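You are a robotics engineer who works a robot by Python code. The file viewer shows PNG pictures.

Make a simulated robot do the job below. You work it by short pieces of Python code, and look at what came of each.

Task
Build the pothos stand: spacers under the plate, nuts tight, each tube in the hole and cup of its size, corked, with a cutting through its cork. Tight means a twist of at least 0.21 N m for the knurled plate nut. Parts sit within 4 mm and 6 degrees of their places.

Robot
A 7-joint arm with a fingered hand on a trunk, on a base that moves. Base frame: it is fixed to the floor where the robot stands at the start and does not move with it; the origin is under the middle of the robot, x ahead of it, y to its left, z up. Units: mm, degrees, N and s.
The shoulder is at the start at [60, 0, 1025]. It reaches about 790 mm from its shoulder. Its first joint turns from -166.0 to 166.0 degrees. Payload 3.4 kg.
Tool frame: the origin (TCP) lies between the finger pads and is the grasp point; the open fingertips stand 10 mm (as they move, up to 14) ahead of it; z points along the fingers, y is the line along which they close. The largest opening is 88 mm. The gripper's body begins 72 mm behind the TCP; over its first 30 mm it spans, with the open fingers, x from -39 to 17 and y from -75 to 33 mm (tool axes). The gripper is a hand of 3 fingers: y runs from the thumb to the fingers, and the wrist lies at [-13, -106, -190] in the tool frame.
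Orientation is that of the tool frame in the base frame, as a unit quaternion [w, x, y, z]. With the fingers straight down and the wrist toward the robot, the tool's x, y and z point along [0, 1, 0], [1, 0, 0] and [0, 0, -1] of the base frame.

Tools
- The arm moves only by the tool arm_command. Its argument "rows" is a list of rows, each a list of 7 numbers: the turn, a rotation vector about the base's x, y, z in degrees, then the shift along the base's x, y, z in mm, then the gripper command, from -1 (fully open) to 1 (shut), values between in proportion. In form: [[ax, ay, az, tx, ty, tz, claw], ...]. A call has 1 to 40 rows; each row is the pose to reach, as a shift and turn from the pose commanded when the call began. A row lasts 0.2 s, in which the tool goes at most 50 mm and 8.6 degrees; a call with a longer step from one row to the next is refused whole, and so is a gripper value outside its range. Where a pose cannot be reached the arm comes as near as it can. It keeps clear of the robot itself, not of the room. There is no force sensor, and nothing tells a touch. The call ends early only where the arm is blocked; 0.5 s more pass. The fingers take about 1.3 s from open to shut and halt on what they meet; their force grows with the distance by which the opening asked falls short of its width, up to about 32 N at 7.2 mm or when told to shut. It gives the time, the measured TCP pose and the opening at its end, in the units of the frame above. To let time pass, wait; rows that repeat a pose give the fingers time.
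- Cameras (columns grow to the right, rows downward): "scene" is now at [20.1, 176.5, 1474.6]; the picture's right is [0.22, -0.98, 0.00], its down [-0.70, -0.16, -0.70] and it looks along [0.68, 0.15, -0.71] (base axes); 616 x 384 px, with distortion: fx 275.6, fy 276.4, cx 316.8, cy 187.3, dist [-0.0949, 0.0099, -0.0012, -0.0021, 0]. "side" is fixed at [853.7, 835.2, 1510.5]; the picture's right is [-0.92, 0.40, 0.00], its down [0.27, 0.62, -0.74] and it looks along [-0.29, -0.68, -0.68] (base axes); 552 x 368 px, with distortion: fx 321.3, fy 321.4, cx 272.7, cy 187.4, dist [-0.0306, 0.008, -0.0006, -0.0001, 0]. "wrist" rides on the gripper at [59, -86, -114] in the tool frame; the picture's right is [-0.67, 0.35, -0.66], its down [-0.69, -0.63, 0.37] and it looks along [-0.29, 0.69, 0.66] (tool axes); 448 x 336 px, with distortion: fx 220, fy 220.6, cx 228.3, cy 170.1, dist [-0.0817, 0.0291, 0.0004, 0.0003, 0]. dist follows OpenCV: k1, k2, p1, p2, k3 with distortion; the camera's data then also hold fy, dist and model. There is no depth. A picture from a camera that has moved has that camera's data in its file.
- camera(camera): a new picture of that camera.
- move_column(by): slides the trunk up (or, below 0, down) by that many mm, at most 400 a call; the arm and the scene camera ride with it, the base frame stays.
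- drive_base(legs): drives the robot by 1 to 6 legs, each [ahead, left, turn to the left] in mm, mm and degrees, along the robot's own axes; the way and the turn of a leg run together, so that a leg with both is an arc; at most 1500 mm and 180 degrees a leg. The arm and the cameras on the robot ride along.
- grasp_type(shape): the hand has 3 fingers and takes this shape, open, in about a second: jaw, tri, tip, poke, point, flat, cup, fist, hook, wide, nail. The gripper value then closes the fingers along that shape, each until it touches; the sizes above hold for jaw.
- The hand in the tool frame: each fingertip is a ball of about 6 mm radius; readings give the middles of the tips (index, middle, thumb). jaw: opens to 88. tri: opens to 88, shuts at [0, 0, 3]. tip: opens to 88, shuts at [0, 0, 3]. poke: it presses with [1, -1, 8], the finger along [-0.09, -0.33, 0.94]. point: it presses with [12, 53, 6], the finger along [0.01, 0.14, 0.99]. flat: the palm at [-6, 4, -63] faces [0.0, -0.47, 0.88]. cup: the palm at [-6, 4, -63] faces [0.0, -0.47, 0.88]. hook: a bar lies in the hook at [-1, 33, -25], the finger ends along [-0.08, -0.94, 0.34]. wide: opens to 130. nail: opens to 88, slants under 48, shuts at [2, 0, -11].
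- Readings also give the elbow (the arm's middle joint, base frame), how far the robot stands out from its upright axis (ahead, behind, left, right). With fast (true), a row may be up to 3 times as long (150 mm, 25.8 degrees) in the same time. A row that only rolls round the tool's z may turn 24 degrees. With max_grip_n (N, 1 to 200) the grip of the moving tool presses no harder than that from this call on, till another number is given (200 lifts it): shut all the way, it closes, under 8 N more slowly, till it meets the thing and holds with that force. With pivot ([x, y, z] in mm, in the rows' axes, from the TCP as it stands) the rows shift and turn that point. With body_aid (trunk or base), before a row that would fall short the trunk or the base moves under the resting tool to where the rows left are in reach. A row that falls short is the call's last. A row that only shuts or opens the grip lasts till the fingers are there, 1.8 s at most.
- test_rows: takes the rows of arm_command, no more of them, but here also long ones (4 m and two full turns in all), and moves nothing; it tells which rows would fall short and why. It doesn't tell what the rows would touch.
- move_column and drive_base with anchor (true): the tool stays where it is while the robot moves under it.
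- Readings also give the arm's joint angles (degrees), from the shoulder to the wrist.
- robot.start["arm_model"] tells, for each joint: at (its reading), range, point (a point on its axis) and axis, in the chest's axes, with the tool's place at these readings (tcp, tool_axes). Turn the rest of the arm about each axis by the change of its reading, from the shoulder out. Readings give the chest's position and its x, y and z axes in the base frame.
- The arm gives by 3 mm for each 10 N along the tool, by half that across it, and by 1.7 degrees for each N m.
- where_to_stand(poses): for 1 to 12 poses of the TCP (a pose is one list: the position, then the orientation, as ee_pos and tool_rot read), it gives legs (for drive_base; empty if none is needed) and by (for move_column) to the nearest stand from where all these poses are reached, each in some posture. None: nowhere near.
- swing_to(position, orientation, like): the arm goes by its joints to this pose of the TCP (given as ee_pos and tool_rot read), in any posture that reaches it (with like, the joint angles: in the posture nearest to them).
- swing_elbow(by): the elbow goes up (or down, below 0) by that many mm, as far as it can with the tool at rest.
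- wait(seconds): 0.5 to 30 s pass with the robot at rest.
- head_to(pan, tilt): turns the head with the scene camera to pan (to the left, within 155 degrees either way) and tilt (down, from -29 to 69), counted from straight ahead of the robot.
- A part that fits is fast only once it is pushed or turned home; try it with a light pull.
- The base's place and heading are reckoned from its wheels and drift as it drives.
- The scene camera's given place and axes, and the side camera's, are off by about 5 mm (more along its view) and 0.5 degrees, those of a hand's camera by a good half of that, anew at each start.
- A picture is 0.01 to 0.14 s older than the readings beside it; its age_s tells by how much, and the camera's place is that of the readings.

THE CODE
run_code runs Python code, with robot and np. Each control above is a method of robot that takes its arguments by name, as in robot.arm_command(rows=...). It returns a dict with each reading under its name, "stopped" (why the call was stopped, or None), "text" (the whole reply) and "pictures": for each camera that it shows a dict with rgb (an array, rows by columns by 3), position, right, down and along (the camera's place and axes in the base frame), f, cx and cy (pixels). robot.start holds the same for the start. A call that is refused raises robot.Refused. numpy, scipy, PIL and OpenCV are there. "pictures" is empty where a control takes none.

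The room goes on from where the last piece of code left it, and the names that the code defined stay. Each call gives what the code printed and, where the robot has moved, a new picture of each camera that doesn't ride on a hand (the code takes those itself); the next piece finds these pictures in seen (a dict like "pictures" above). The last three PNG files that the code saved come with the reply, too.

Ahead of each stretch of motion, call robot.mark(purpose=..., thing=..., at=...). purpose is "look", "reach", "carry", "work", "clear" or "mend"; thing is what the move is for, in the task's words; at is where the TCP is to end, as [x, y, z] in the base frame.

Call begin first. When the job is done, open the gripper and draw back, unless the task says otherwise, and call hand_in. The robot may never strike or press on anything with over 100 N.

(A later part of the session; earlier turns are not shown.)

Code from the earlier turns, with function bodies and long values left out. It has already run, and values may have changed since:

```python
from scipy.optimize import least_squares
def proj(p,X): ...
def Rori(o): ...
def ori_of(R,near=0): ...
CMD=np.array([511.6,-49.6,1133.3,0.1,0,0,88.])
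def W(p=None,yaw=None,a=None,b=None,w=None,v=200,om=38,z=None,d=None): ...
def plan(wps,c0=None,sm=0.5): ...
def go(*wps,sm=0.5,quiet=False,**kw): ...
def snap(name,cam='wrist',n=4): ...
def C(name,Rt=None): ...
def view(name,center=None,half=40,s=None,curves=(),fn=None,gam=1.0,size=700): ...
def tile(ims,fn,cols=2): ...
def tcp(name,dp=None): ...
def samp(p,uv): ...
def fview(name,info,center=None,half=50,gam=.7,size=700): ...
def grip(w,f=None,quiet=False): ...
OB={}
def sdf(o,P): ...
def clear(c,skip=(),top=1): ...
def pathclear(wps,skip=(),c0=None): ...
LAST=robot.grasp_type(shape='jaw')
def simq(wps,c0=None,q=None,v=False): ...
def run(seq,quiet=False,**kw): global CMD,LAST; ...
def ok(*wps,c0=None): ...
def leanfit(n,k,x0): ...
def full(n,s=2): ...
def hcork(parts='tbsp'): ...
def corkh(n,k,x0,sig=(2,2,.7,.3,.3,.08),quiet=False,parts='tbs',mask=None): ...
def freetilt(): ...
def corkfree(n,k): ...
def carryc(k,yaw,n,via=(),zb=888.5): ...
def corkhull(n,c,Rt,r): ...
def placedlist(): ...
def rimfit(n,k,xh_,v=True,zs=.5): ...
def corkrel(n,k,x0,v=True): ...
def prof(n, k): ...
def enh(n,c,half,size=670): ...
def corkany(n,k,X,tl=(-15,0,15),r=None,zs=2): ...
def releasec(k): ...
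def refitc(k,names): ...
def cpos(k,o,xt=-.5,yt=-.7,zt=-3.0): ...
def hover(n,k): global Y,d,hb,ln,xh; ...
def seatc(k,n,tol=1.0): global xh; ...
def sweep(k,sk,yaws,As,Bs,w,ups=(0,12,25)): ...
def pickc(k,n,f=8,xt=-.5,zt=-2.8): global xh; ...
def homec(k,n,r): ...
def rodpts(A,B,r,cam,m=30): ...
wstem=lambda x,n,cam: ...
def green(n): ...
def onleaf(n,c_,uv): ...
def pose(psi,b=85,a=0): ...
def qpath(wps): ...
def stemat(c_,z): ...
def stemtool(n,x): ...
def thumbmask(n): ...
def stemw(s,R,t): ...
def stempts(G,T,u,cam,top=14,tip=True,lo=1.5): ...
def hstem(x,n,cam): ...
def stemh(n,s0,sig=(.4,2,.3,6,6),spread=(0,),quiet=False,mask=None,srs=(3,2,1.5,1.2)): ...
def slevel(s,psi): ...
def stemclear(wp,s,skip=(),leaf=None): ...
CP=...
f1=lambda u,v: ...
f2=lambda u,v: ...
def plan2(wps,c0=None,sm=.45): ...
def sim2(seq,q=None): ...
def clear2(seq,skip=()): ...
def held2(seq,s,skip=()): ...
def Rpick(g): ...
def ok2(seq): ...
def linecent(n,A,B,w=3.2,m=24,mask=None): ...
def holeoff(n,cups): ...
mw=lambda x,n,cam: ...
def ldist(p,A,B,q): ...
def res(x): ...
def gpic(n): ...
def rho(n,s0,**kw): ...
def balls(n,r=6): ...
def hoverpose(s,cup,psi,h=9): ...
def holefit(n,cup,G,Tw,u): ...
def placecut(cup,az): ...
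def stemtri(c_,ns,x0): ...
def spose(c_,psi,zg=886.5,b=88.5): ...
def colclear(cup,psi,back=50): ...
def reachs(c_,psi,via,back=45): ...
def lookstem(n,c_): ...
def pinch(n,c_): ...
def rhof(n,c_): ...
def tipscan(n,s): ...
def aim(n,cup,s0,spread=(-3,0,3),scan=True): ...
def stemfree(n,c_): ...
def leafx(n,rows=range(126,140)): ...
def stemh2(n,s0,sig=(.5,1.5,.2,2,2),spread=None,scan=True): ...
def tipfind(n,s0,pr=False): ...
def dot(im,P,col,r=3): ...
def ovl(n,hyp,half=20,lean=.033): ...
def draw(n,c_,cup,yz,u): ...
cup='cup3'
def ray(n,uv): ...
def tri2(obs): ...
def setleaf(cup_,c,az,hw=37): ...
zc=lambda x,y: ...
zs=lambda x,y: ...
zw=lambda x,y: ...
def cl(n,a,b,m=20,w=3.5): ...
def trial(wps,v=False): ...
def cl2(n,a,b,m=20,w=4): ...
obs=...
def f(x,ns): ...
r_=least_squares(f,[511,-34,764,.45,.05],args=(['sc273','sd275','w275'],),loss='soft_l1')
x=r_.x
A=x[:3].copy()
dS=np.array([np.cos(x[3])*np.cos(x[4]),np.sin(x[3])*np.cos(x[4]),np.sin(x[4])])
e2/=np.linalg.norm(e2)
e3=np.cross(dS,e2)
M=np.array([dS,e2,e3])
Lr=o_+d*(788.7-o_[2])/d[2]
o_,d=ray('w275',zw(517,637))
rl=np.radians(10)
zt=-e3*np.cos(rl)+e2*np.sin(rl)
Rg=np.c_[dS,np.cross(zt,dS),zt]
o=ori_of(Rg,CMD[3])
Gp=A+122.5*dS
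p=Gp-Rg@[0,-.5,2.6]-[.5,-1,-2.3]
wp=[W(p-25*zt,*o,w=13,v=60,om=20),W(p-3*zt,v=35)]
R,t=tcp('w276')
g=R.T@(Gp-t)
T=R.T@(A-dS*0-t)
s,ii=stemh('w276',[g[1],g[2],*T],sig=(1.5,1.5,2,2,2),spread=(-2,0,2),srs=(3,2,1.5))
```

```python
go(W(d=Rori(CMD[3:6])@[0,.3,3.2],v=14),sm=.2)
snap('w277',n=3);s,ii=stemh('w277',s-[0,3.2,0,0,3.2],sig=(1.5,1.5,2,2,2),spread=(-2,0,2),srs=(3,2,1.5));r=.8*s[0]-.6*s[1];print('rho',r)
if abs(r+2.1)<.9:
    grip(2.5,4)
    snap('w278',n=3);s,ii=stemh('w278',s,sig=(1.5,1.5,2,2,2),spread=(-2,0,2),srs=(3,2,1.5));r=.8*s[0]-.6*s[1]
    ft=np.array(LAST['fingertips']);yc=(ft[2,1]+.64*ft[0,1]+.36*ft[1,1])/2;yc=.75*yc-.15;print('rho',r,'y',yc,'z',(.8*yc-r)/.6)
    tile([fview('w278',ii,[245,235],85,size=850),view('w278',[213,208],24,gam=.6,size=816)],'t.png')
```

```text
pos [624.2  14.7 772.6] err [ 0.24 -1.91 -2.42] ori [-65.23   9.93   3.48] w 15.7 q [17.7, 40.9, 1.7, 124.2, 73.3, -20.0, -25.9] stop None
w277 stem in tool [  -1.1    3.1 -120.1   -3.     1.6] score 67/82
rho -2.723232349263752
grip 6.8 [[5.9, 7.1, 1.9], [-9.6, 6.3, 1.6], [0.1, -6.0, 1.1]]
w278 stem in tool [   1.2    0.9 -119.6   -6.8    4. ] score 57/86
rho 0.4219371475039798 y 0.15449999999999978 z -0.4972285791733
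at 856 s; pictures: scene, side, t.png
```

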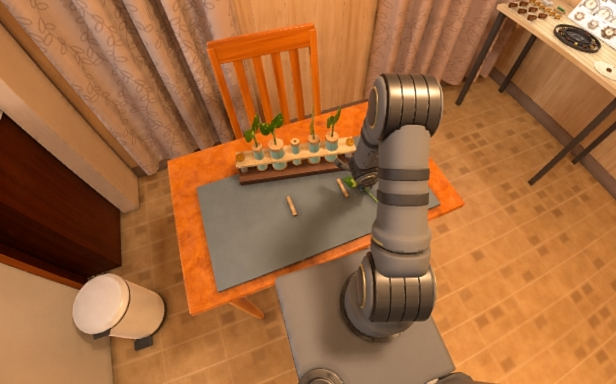

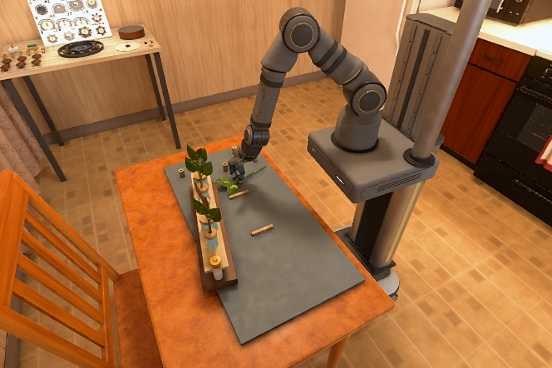

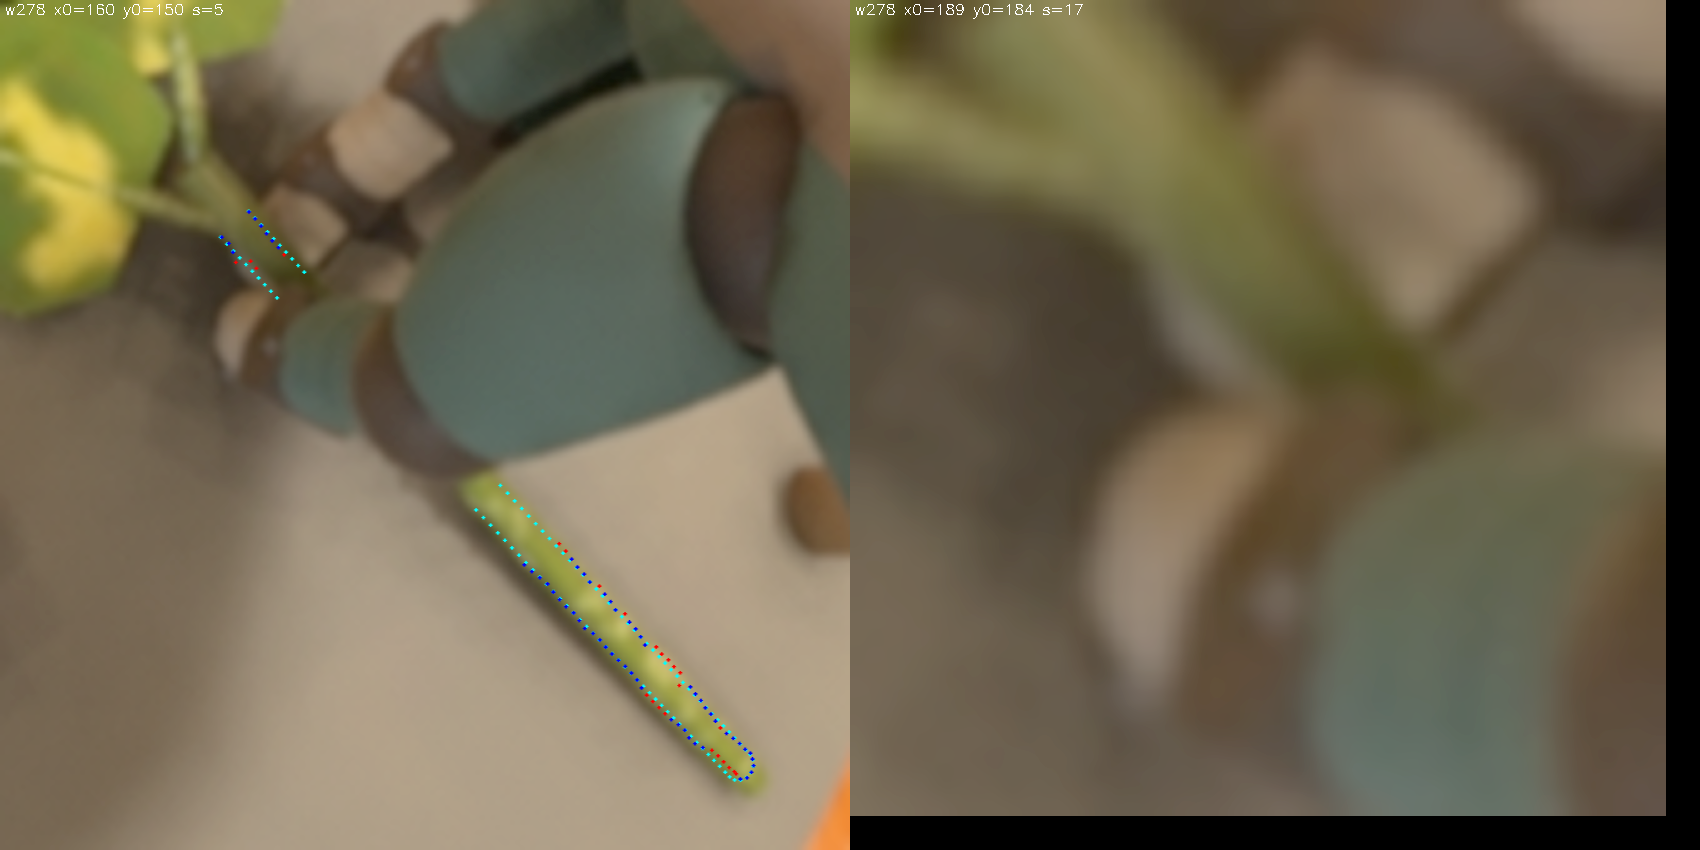

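```python
robot.mark(purpose='mend',thing='cutting',at=(CMD[:3]+Rori(CMD[3:6])@[0,-2.3,-2.2]).tolist())
grip(13)
go(W(d=Rori(CMD[3:6])@[0,-2.3,-2.2],v=14),sm=.2)
snap('w279',n=5);snap('sd279','side',n=12);snap('sc279','scene',n=12)
s,ii=stemh('w279',[-.5,3,-122,-2,2],sig=(1.5,1.5,2,2,2),spread=(-4,-2,0,2,4),srs=(3,2,1.5));r=.8*s[0]-.6*s[1];print('rho',r)
tile([fview('w279',ii,[245,235],85,size=850),view('sd279',[245,178],25,gam=.8,size=850)],'t.png')
tile([view(n_,[170,170],110,gam=.8,size=880) for n_ in('w277','w279')],'t2.png')
```

```text
grip 11.3 [[4.3, 10.9, 2.6], [-8.7, 11.4, 3.0], [-0.2, -10.2, 1.7]]
pos [624.6  17.7 775.4] err [ 1.54 -0.57 -2.18] ori [-65.33  10.16   3.52] w 11.1 q [17.4, 40.3, 1.7, 124.8, 73.7, -20.0, -26.1] stop None
w279 stem in tool [   0.3    2.2 -121.2   -6.     5. ] score 66/87
rho -1.1076854862210077
at 858 s; pictures: scene, side, t.png, t2.png
```

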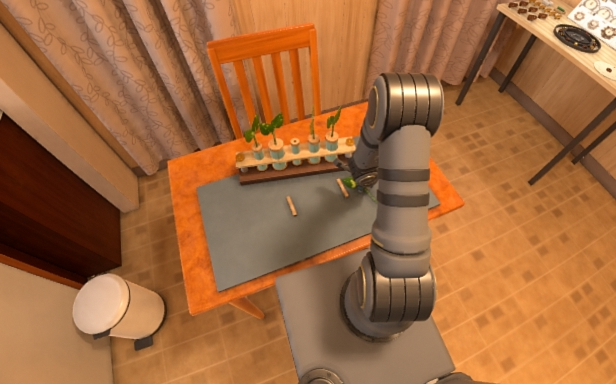

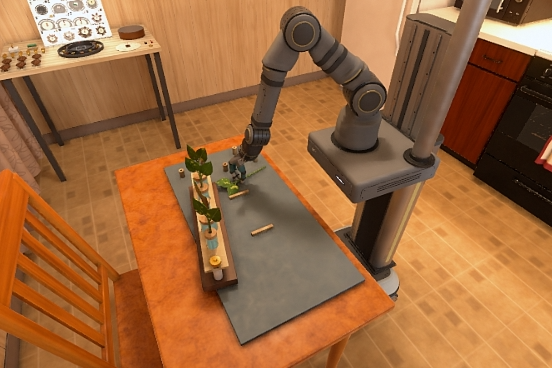

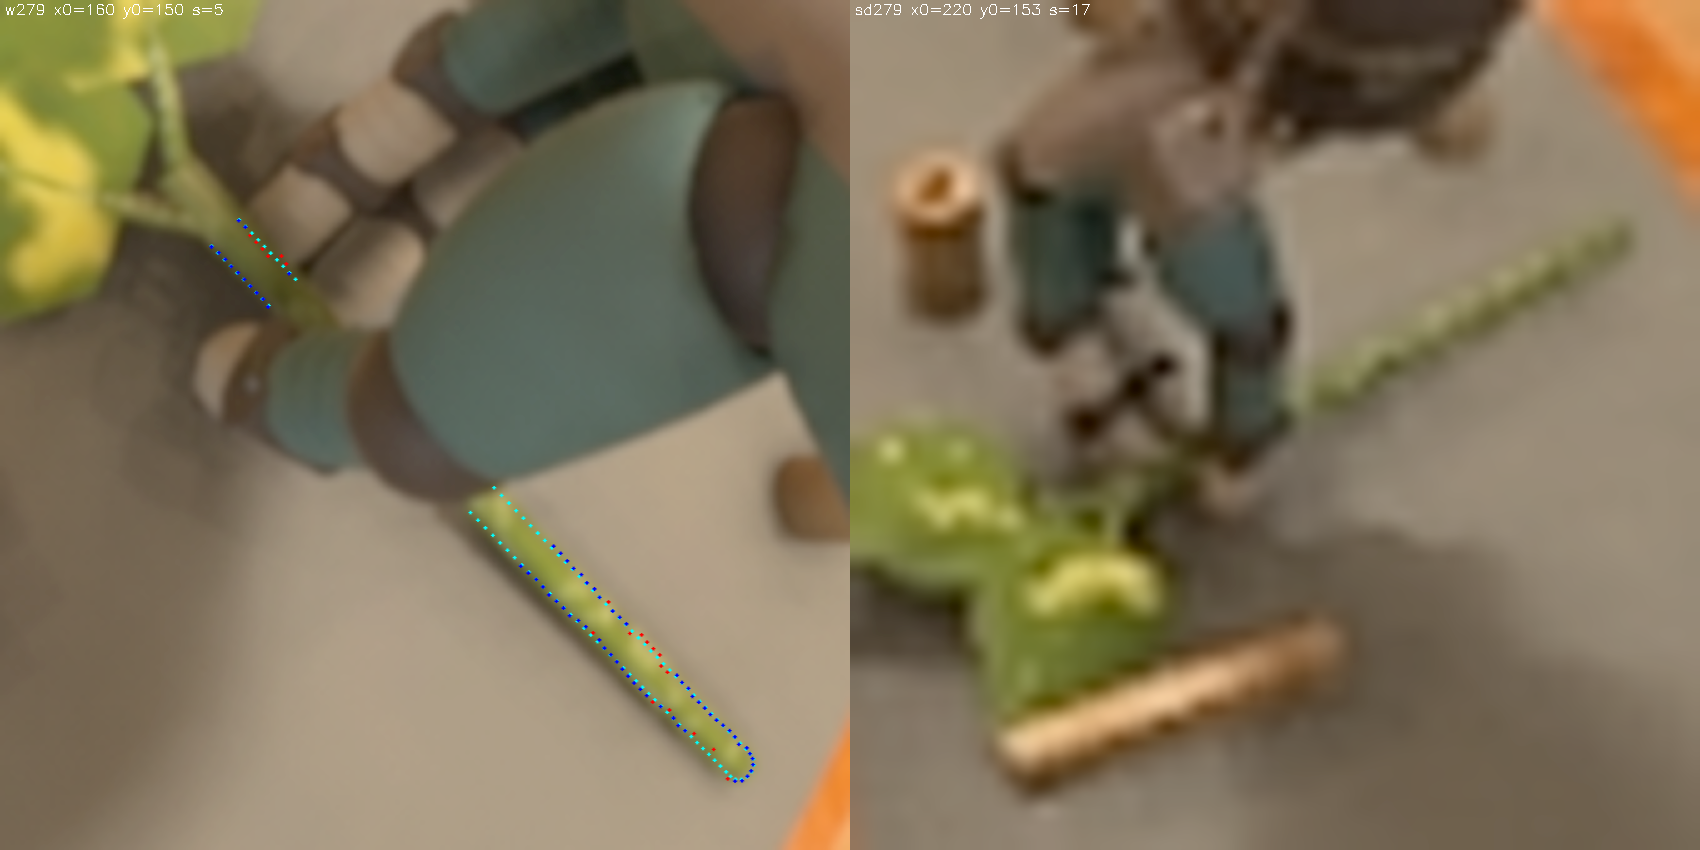

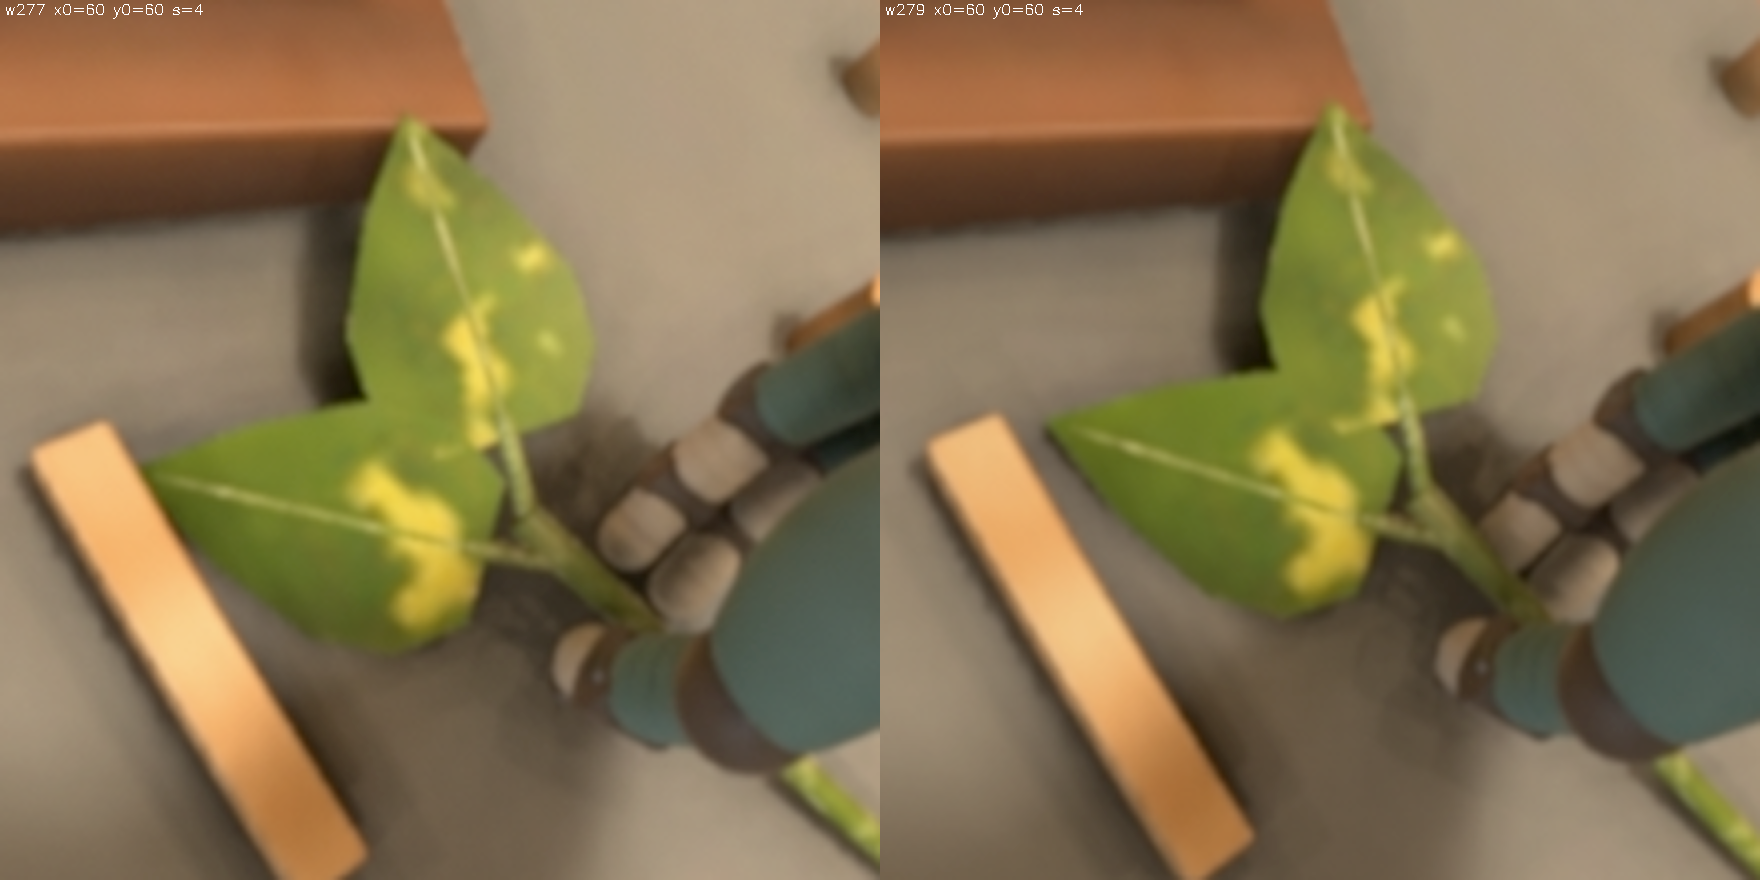

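```python
def wline(n,s,zg=773.5):
    R,t=tcp(n);c=C(n)['position'];G=t+R@[0,s[0],s[1]];T=t+R@s[2:5]
    nrm=np.cross(G-c,T-c);T2=c+(T-c)*(763.6-c[2])/(T[2]-c[2])
    ks=np.linspace(-30,30,601);Pp=np.array([G+k*(G-T)/np.linalg.norm(G-T) for k in ks]);Q=c+(Pp-c)*((zg-c[2])/(Pp[:,2]-c[2]))[:,None];i=np.argmin(np.abs((Q-t)@R[:,0]));G2=Q[i]
    d=G2-T2;print(n,'tip',T2.round(1),'grip',G2.round(1),'az %.1f el %.1f len %.1f'%(np.degrees(np.arctan2(d[1],d[0])),np.degrees(np.arcsin(d[2]/np.linalg.norm(d))),np.linalg.norm(d)),'tool',(R.T@(G2-t)).round(1),(R.T@(T2-t)).round(1));return T2,G2
wline('w276',np.array([-.2,6.1,-121.5,-1.7,5.2]));wline('w277',np.array([-1.1,3.1,-120.1,-3,1.6]));T2,G2=wline('w279',s)
ob=cl2('sd279',np.array([220+(1620-850)/17-.5,153+238/17-.5]),np.array([220+(1320-850)/17-.5,153+400/17-.5]),20,2.5)
ob0=cl2('sd276',np.array([220+(1600-850)/17-.5,153+222/17-.5]),np.array([220+(1320-850)/17-.5,153+392/17-.5]),20,2.5)
for n_,q in(('sd276',ob0),('sd279',ob)):
    pf=np.polyfit(q[:,0],q[:,1],1);P=[]
    for xx,zz in((q[0,0],763.8),(q[-1,0],771.6)):
        o_,d=ray(n_,(xx,np.polyval(pf,xx)));P.append(o_+d*(zz-o_[2])/d[2])
    d=P[1]-P[0];print(n_,np.round(P,1),'az %.1f'%np.degrees(np.arctan2(d[1],d[0])))
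print(CMD)
```

```text
w276 tip [512.1 -32.3 763.6] grip [623.7  18.3 773.5] az 24.4 el 4.6 len 122.9 tool [ 0.  -1.9  3.8] [-122.8   -1.1    6.1]
w277 tip [512.2 -33.  763.6] grip [623.3  17.6 773.5] az 24.5 el 4.6 len 122.5 tool [-0.  -2.9  0.6] [-122.5   -1.9    3.2]
w279 tip [509.9 -26.1 763.6] grip [624.1  18.1 773.5] az 21.2 el 4.6 len 122.9 tool [0.  0.4 2.4] [-122.6   -5.3    6. ]
sd276 [[513.  -33.3 763.8]
 [591.5   5.1 771.6]] az 26.0
sd279 [[511.1 -27.1 763.8]
 [592.4   6.3 771.6]] az 22.3
[623.06  18.27 777.58 -65.27   9.98   3.26  13.  ]
at 858 s; pictures: none, as the robot has not moved
```

```python
dS=(G2-T2)/np.linalg.norm(G2-T2);e2=np.cross([0,0,1],dS);e2/=np.linalg.norm(e2);e3=np.cross(dS,e2)
zt=-e3*np.cos(rl)+e2*np.sin(rl);Rg=np.c_[dS,np.cross(zt,dS),zt];o=ori_of(Rg,CMD[3])
go(W(CMD[:3]+Rg@[0,.5,0],*o,v=10,om=10),sm=.2)
snap('w280',n=3);s,ii=stemh('w280',[0,2.4,-122,0,2.4],sig=(1.5,1.5,2,2,2),spread=(-2,0,2),srs=(3,2,1.5));r=.8*s[0]-.6*s[1];print('rho',r);wline('w280',s)
if abs(r+1.7)<.9:
    grip(2.5,4)
    snap('w281',n=3);s,ii=stemh('w281',s,sig=(1.5,1.5,2,2,2),spread=(-4,-2,0,2,4),srs=(3,2,1.5));r=.8*s[0]-.6*s[1]
    ft=np.array(LAST['fingertips']);yc=(ft[2,1]+.64*ft[0,1]+.36*ft[1,1])/2;yc=.75*yc-.15;print('rho',r,'y',yc,'z',(.8*yc-r)/.6)
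    tile([fview('w281',ii,[245,235],85,size=850),view('w281',[213,208],24,gam=.6,size=816)],'t.png')
else:tile([fview('w280',ii,[245,235],85,size=850)],'t.png')
```

```text
pos [623.6  16.4 775.2] err [ 0.35 -1.42 -2.3 ] ori [-68.15  10.05   4.87] w 12.3 q [18.0, 40.4, 2.2, 125.1, 73.2, -20.6, -22.3] stop None
w280 stem in tool [   0.     2.2 -120.8   -0.7    0.5] score 68/84
rho -1.2600006952275509
w280 tip [509.6 -27.  763.6] grip [623.5  17.1 773.5] az 21.2 el 4.6 len 122.5 tool [ 0.  -0.1  1.9] [-122.5    0.1    1.5]
grip 5.1 [[4.5, 5.9, 3.3], [-8.7, 8.2, 2.8], [-0.3, -8.4, 2.3]]
w281 stem in tool [  -1.3    1.4 -119.4    3.8   -1.3] score 65/84
rho -1.8843745636714 y -0.7770000000000005 z 2.1046242727856663
at 860 s; pictures: scene, side, t.png
```

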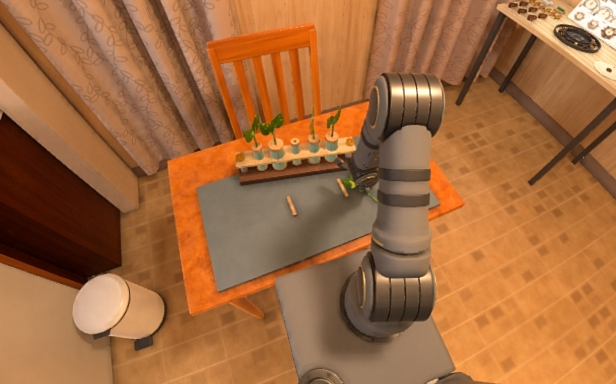

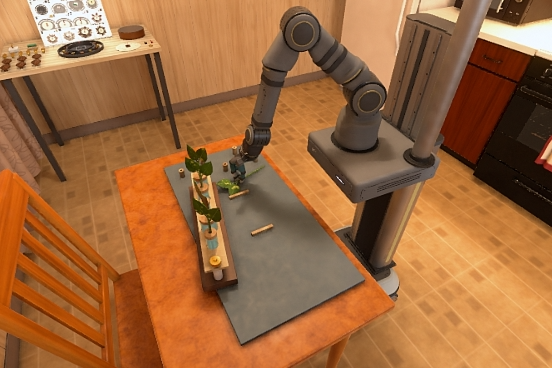

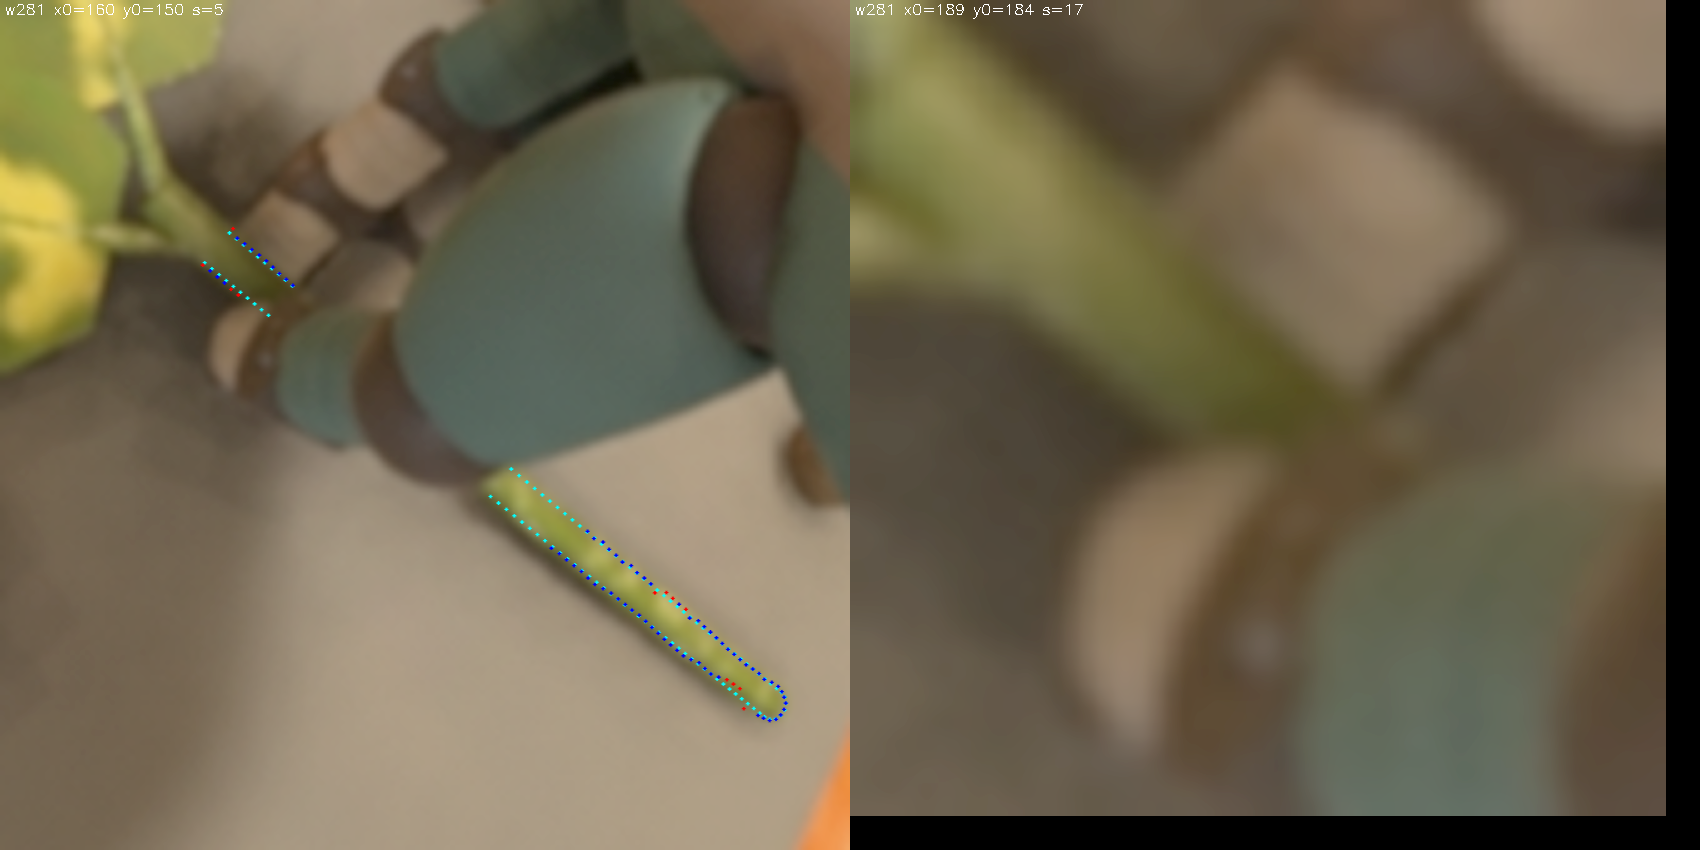

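```python
robot.mark(purpose='carry',thing='cutting',at=[float(CP[cup][0]),float(CP[cup][1]),919.])
go(W(d=[-1,0,22],v=30),sm=.5);print(LAST['fingertips'])
snap('w282',n=3);s,ii=stemh('w282',[-.8,2.1,-122,5,1],sig=(.5,1.5,.3,4,4),spread=(-8,-4,0,4,8),srs=(3,2,1.5));print('rho',.8*s[0]-.6*s[1])
tile([fview('w282',ii,[245,235],85,size=850),view('w282',[170,170],106,gam=.8,size=850)],'t.png')
```

```text
pos [621.1  17.1 797.7] err [-1.15 -0.72 -1.8 ] ori [-68.05   9.96   4.75] w 4.9 q [18.3, 35.4, 2.7, 127.1, 81.0, -20.1, -30.7] stop None
[[4.5, 5.9, 3.3], [-9.5, 7.0, 3.0], [-0.3, -8.4, 2.3]]
w282 stem in tool [  -0.8    1.6 -122.     4.6    2.9] score 74/85
rho -1.6554639542225487
at 862 s; pictures: scene, side, t.png
```

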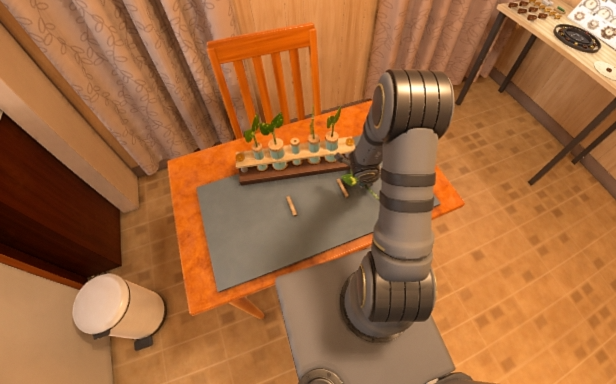

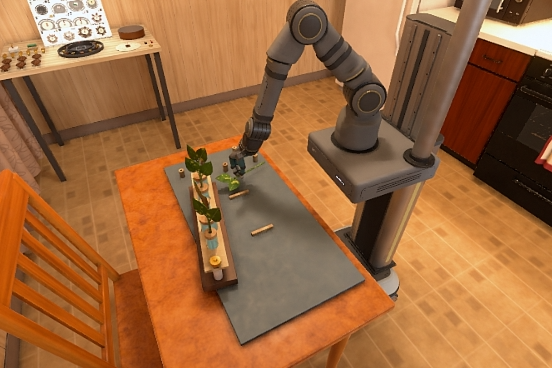

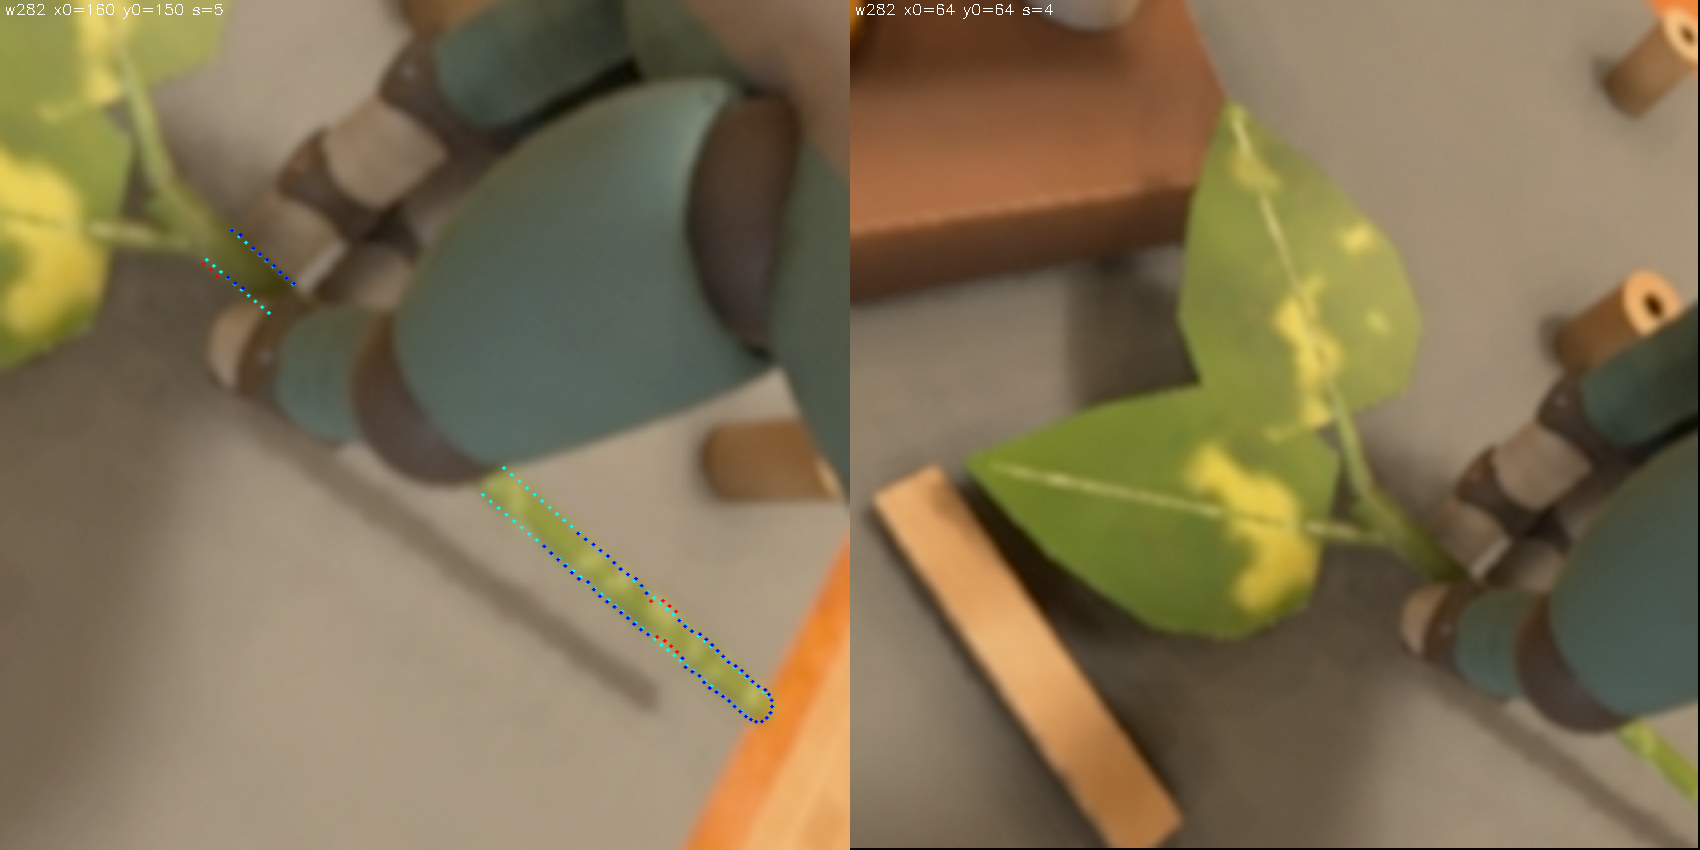

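```python
psi=-36;s282=s.copy()
ph,oh=hoverpose(s,cup,psi,h=9);print(ph,oh)
for mid in([(np.array([635,30,850.]),Rori([-95,7,22]),None,90,26),(np.array([665,100,915.]),Rori([-120,4,58]),None,90,26)],
           [(np.array([640,25,850.]),Rori([-100,7,20]),None,90,26),(np.array([670,100,910.]),Rori([-126,4,55]),None,90,26)]):
    wps=mid+[(np.array([695,200,965.]),Rori(oh),None,90,26)]
    seq=trial(wps);print(held2(seq[2:],s))
seq1=plan2(wps,sm=.8);print(len(seq1),clear2(seq1),sim2(seq1),held2(seq1[3:],s),ok2(seq1))
wp2=[W([715,212,1036],v=80),W(ph+[-25,8,7],v=80),W(ph,v=50)];print(pathclear(wp2,c0=seq1[-1]),held2(plan(wp2,c0=seq1[-1]),s,skip=('corkSin','tubeSin')))
```

```text
[ 773.01  201.83 1026.26] [-126.      2.54   89.38]
25 ((26.4, 'mat', 5), array([623.,  18., 801.])) (array([ -25.,   55.,   13.,   98.,  100., -105.,   67.]), 35, np.float64(0.0), 10) elbow max 135 min |q6| 20 min wd 284
(-1.2, 'plate', array([635.,  32., 850.]))
25 ((26.4, 'mat', 5), array([623.,  18., 801.])) (array([ -29.,   55.,    8.,   98.,  103., -102.,   67.]), 37, np.float64(0.0), 13) elbow max 130 min |q6| 21 min wd 305
(-5.2, 'cup5l', array([673., 112., 917.]))
27 ((25.8, 'mat', 5), array([623.,  18., 801.])) (array([ -29.,   55.,    8.,   98.,  103., -102.,   67.]), 34, np.float64(0.0), 13) (-5.5, 'cup5l', array([677., 126., 924.])) True
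((23.3, 'cup1l', 12), array([ 773.,  202., 1026., -126.,    3.,   89.,    2.])) (21.4, 'cup4l', array([696., 201., 968.]))
at 862 s; pictures: scene, side
```

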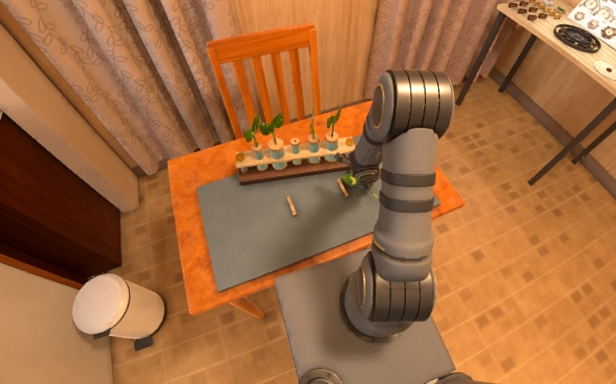

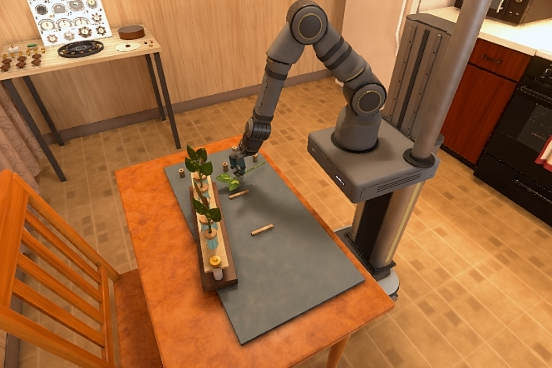

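```python
def held3(seq,s,skip=(),rolls=(15,32,50)):
    G=np.r_[0,s[0],s[1]];T=s[2:5];u=(G-T)/np.linalg.norm(G-T)
    P=np.vstack([np.linspace(T,G+20*u,30)]+[G+u*h+w*np.array([0,np.cos(np.radians(a)),-np.sin(np.radians(a))]) for h,ww in((24,30),(45,38),(65,36),(84,32)) for w in np.linspace(-ww,ww,9) for a in rolls]);best=(1e9,)
    for c in seq:
        Pw=P@Rori(c[3:6]).T+c[:3]
        for kk,o in OB.items():
            if kk in skip:continue
            v=sdf(o,Pw).min()-1.5
            if v<best[0]:best=(round(float(v),1),kk,c[:3].round(0))
    return best
res=[]
for m1,m2,e in(([618,15,845],[630,85,900],[675,195,960]),([615,10,845],[620,70,900],[670,195,960]),([620,20,845],[640,110,900],[675,200,960])):
  for y1,y2 in((-95,-130),(-100,-138)):
    wps=[(np.array(m1,float),Rori([y1,7,18]),None,90,26),(np.array(m2,float),Rori([y2,4,55]),None,90,26),(np.array(e,float),Rori(oh),None,90,26)]
    print(m1,m2,y1,y2);seq=trial(wps);print('   ',clear2(seq,('mat',)),held3(seq[2:],s));res.append(wps)
```

```text
[618, 15, 845] [630, 85, 900] -95 -130
26 ((26.5, 'mat', 5), array([622.,  18., 801.])) (array([ -28.,   54.,   11.,  103.,  103., -103.,   71.]), 37, np.float64(0.0), 10) elbow max 137 min |q6| 20 min wd 279
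    ((46.1, 'c3h', 3), array([622.,  18., 801.])) (15.9, 'plate', array([621.,  17., 813.]))
[618, 15, 845] [630, 85, 900] -100 -138
28 ((26.2, 'mat', 5), array([622.,  18., 801.])) (array([ -30.,   54.,    8.,  103.,  105., -101.,   71.]), 34, np.float64(0.0), 13) elbow max 134 min |q6| 20 min wd 290
    ((45.9, 'c3h', 3), array([622.,  18., 801.])) (15.0, 'plate', array([618.,  16., 843.]))
[615, 10, 845] [620, 70, 900] -95 -130
27 ((26.5, 'mat', 5), array([622.,  18., 801.])) (array([ -27.,   54.,   12.,  104.,  103., -104.,   72.]), 38, np.float64(0.0), 9) elbow max 138 min |q6| 20 min wd 273
    ((46.0, 'c3h', 3), array([622.,  18., 801.])) (16.7, 'plate', array([620.,  15., 813.]))
[615, 10, 845] [620, 70, 900] -100 -138
29 ((26.2, 'mat', 5), array([622.,  18., 801.])) (array([ -30.,   53.,    9.,  104.,  105., -102.,   71.]), 34, np.float64(0.0), 12) elbow max 135 min |q6| 20 min wd 286
    ((45.8, 'c3h', 3), array([622.,  18., 801.])) (16.4, 'plate', array([620.,  16., 811.]))
[620, 20, 845] [640, 110, 900] -95 -130
26 ((26.4, 'mat', 5), array([622.,  18., 801.])) (array([ -29.,   54.,   10.,  102.,  104., -103.,   71.]), 35, np.float64(0.0), 11) elbow max 136 min |q6| 20 min wd 283
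    ((46.1, 'c3h', 3), array([622.,  18., 801.])) (15.4, 'plate', array([622.,  18., 813.]))
[620, 20, 845] [640, 110, 900] -100 -138
27 ((26.3, 'mat', 5), array([622.,  18., 801.])) (array([ -31.,   54.,    8.,  102.,  106., -101.,   70.]), 34, np.float64(0.0), 14) elbow max 133 min |q6| 21 min wd 294
    ((46.1, 'c3h', 3), array([622.,  18., 801.])) (13.6, 'plate', array([621.,  22., 843.]))
at 862 s; pictures: none, as the robot has not moved
```

```python
seq1=plan2(res[1],sm=.8);print(len(seq1),clear2(seq1,('mat',)),sim2(seq1),held3(seq1[3:],s))
assert ok2(seq1)
run(seq1);print(LAST['fingertips'])
snap('w283',n=2)
s,ii=stemh2('w283',s282)
tile([fview('w283',ii,[245,235],85,size=850),view('w283',[170,170],106,gam=.8,size=850)],'t.png')
```

```text
30 ((45.5, 'c3h', 3), array([622.,  18., 800.])) (array([ -30.,   54.,    8.,  103.,  105., -101.,   71.]), 31, np.float64(0.0), 13) (14.9, 'plate', array([619.,  18., 842.]))
pos [675.6 195.3 958.1] err [ 0.6  0.3 -1.9] ori [-125.78    2.54   89.43] w 4.2 q [-31.0, 53.7, 7.4, 102.8, 105.1, -100.4, 70.5] stop None
[[4.5, 5.9, 3.3], [-9.5, 7.0, 3.0], [-0.3, -8.4, 2.3]]
w283 scan [6.9 4.6] stem [  -0.7    0.9 -121.9    7.3    4.9] rho -1.1
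at 869 s; pictures: scene, side, t.png
```

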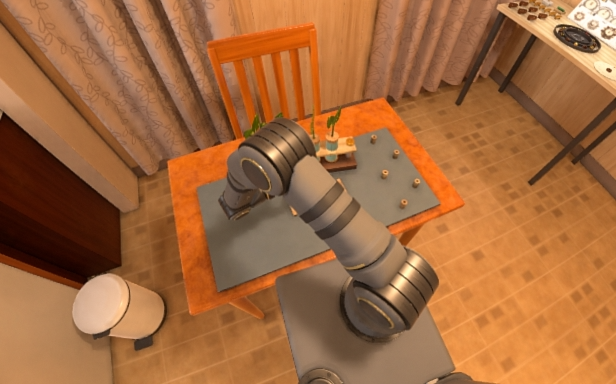

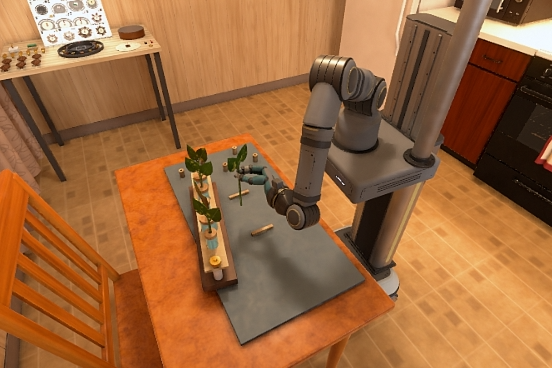

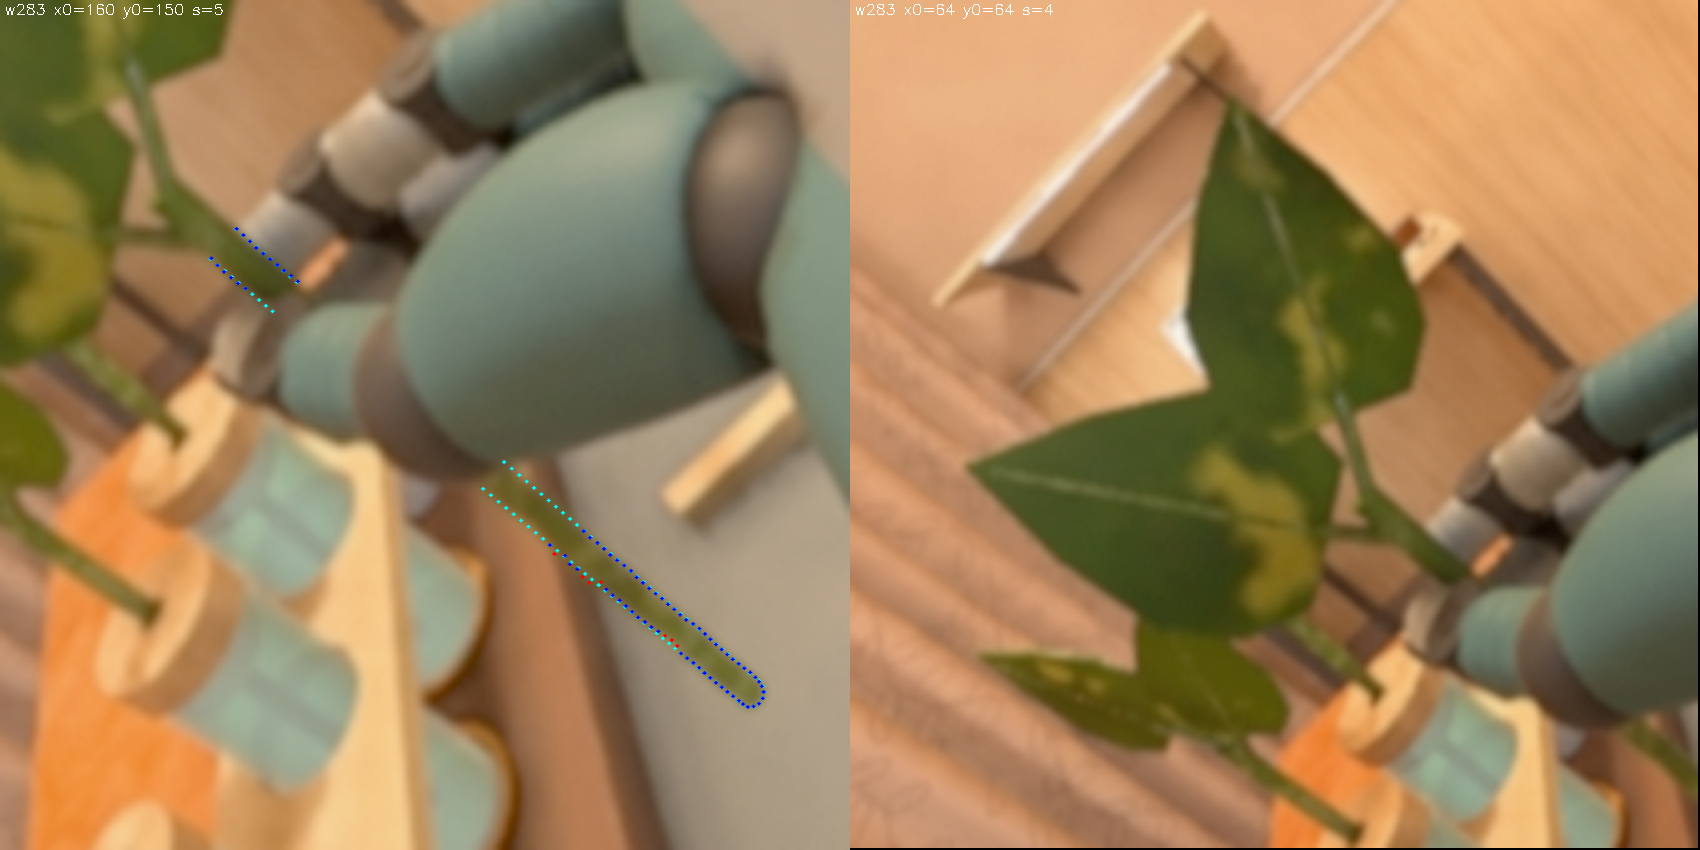

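```python
s283=s.copy();ph,oh=hoverpose(s,cup,psi,h=8);ph=ph+[0,-1.5,0];print(ph,oh)
wp=[W([712,206,1030],*oh,v=85),W(ph+[-22,6,6],v=85),W(ph,v=55)]
print(pathclear(wp),held3(plan(wp,sm=.6),s,skip=('corkSin','tubeSin')),held3(plan(wp,sm=.6),s))
assert ok(*wp)
go(*wp,sm=.6);print(LAST['fingertips'])
snap('w284',n=1)
s,Hh,Tw,v,h,dd,u=aim('w284',cup,s283)
```

```text
[ 773.98  199.01 1025.46] [-126.      3.78   88.1 ]
((23.2, 'cup2l', 6), array([ 774.,  199., 1025., -126.,    4.,   88.,    2.])) (24.9, 'cup2l', array([ 774.,  199., 1025.])) (7.2, 'corkSin', array([ 774.,  199., 1025.]))
pos [ 774.1  198.3 1022.7] err [ 0.12 -0.71 -2.76] ori [-125.9     3.86   88.49] w 4.9 q [-27.3, 53.7, 4.5, 82.1, 99.1, -98.7, 49.3] stop None
[[4.5, 5.9, 3.3], [-9.5, 7.0, 3.0], [-0.1, -7.1, 2.9]]
w284 scan [2.1 8. ] stem [  -0.6   -0.1 -122.     1.4    7.1] rho -0.4
w284 hole [779.5 191.4 893.8  13.2] tip [781.5 201.3 901.3] h 7.5 miss along ray [-4.01 -4.68] ray [ 0.27 -0.69 -1.  ] lean [-3.2 -1.2]
at 872 s; pictures: scene, side, t.png
```

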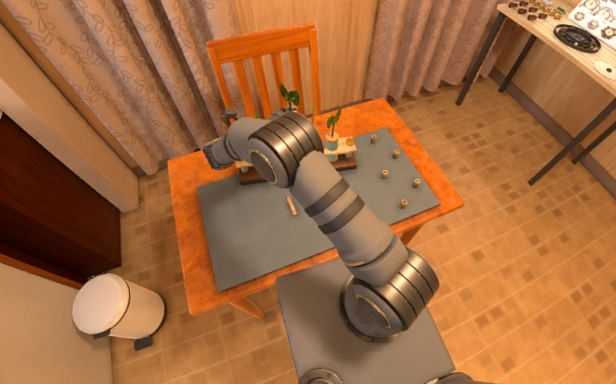

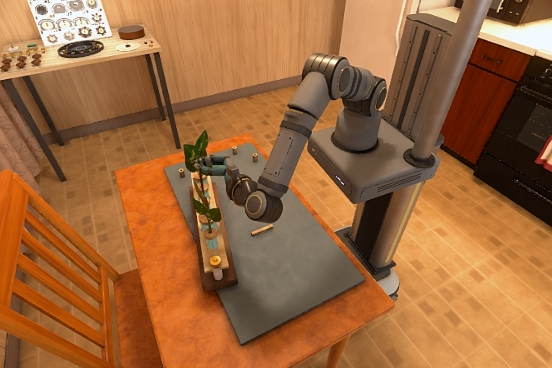

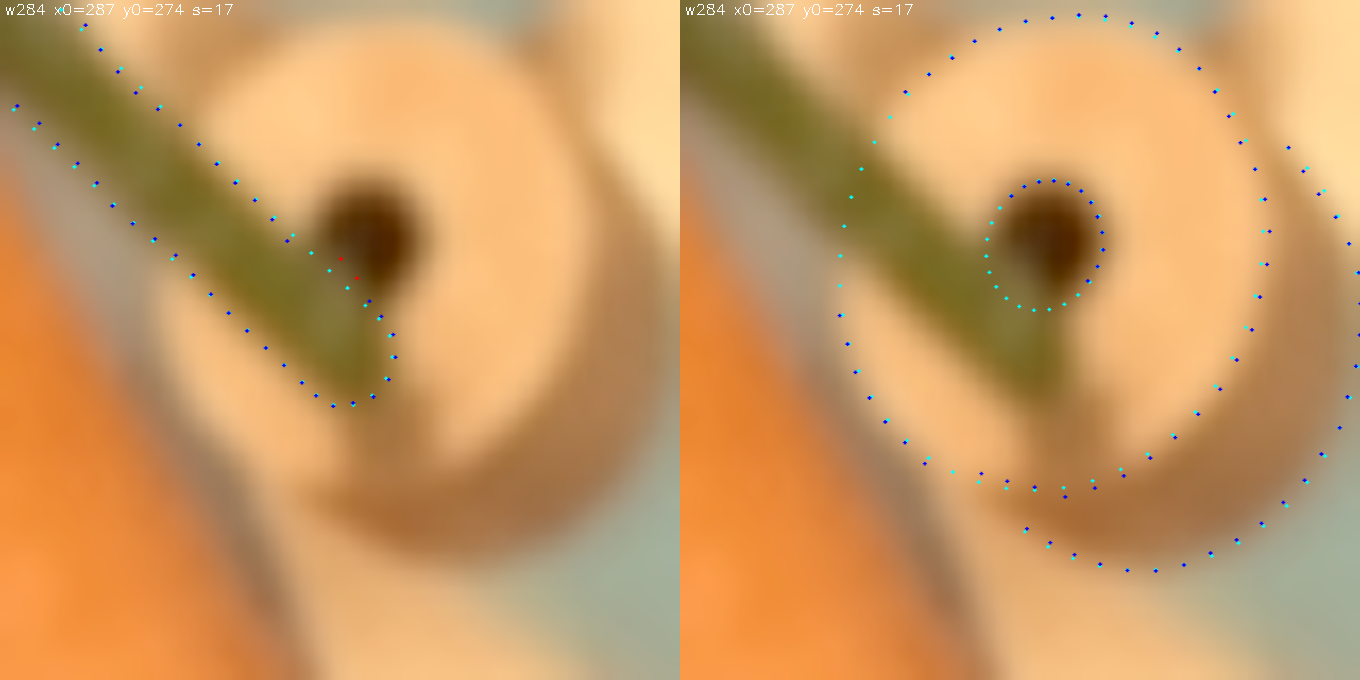

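```python
go(W(d=np.r_[dd,0]+v*0.8,v=16),sm=.2);print(LAST['fingertips'])
snap('w285',n=1);s284=s.copy()
s,Hh,Tw,v,h,dd,u=aim('w285',cup,s284,scan=False)
```

```text
pos [ 771.6  193.1 1021.9] err [ 1.41 -0.69 -2.76] ori [-125.82    3.78   88.52] w 4.9 q [-26.9, 52.8, 4.5, 84.2, 99.1, -98.2, 50.4] stop None
[[4.5, 5.9, 3.3], [-9.5, 7.0, 3.0], [-0.1, -7.1, 2.9]]
w285 scan [1.4 7.1] stem [  -0.6   -0.5 -122.    -0.2    7.9] rho -0.2
w285 hole [780.4 191.4 893.8  13.2] tip [780.3 196.6 900.2] h 6.5 miss along ray [-1.66 -0.81] ray [ 0.27 -0.68 -1.  ] lean [-4.  -1.5]
at 873 s; pictures: scene, side, t.png
```

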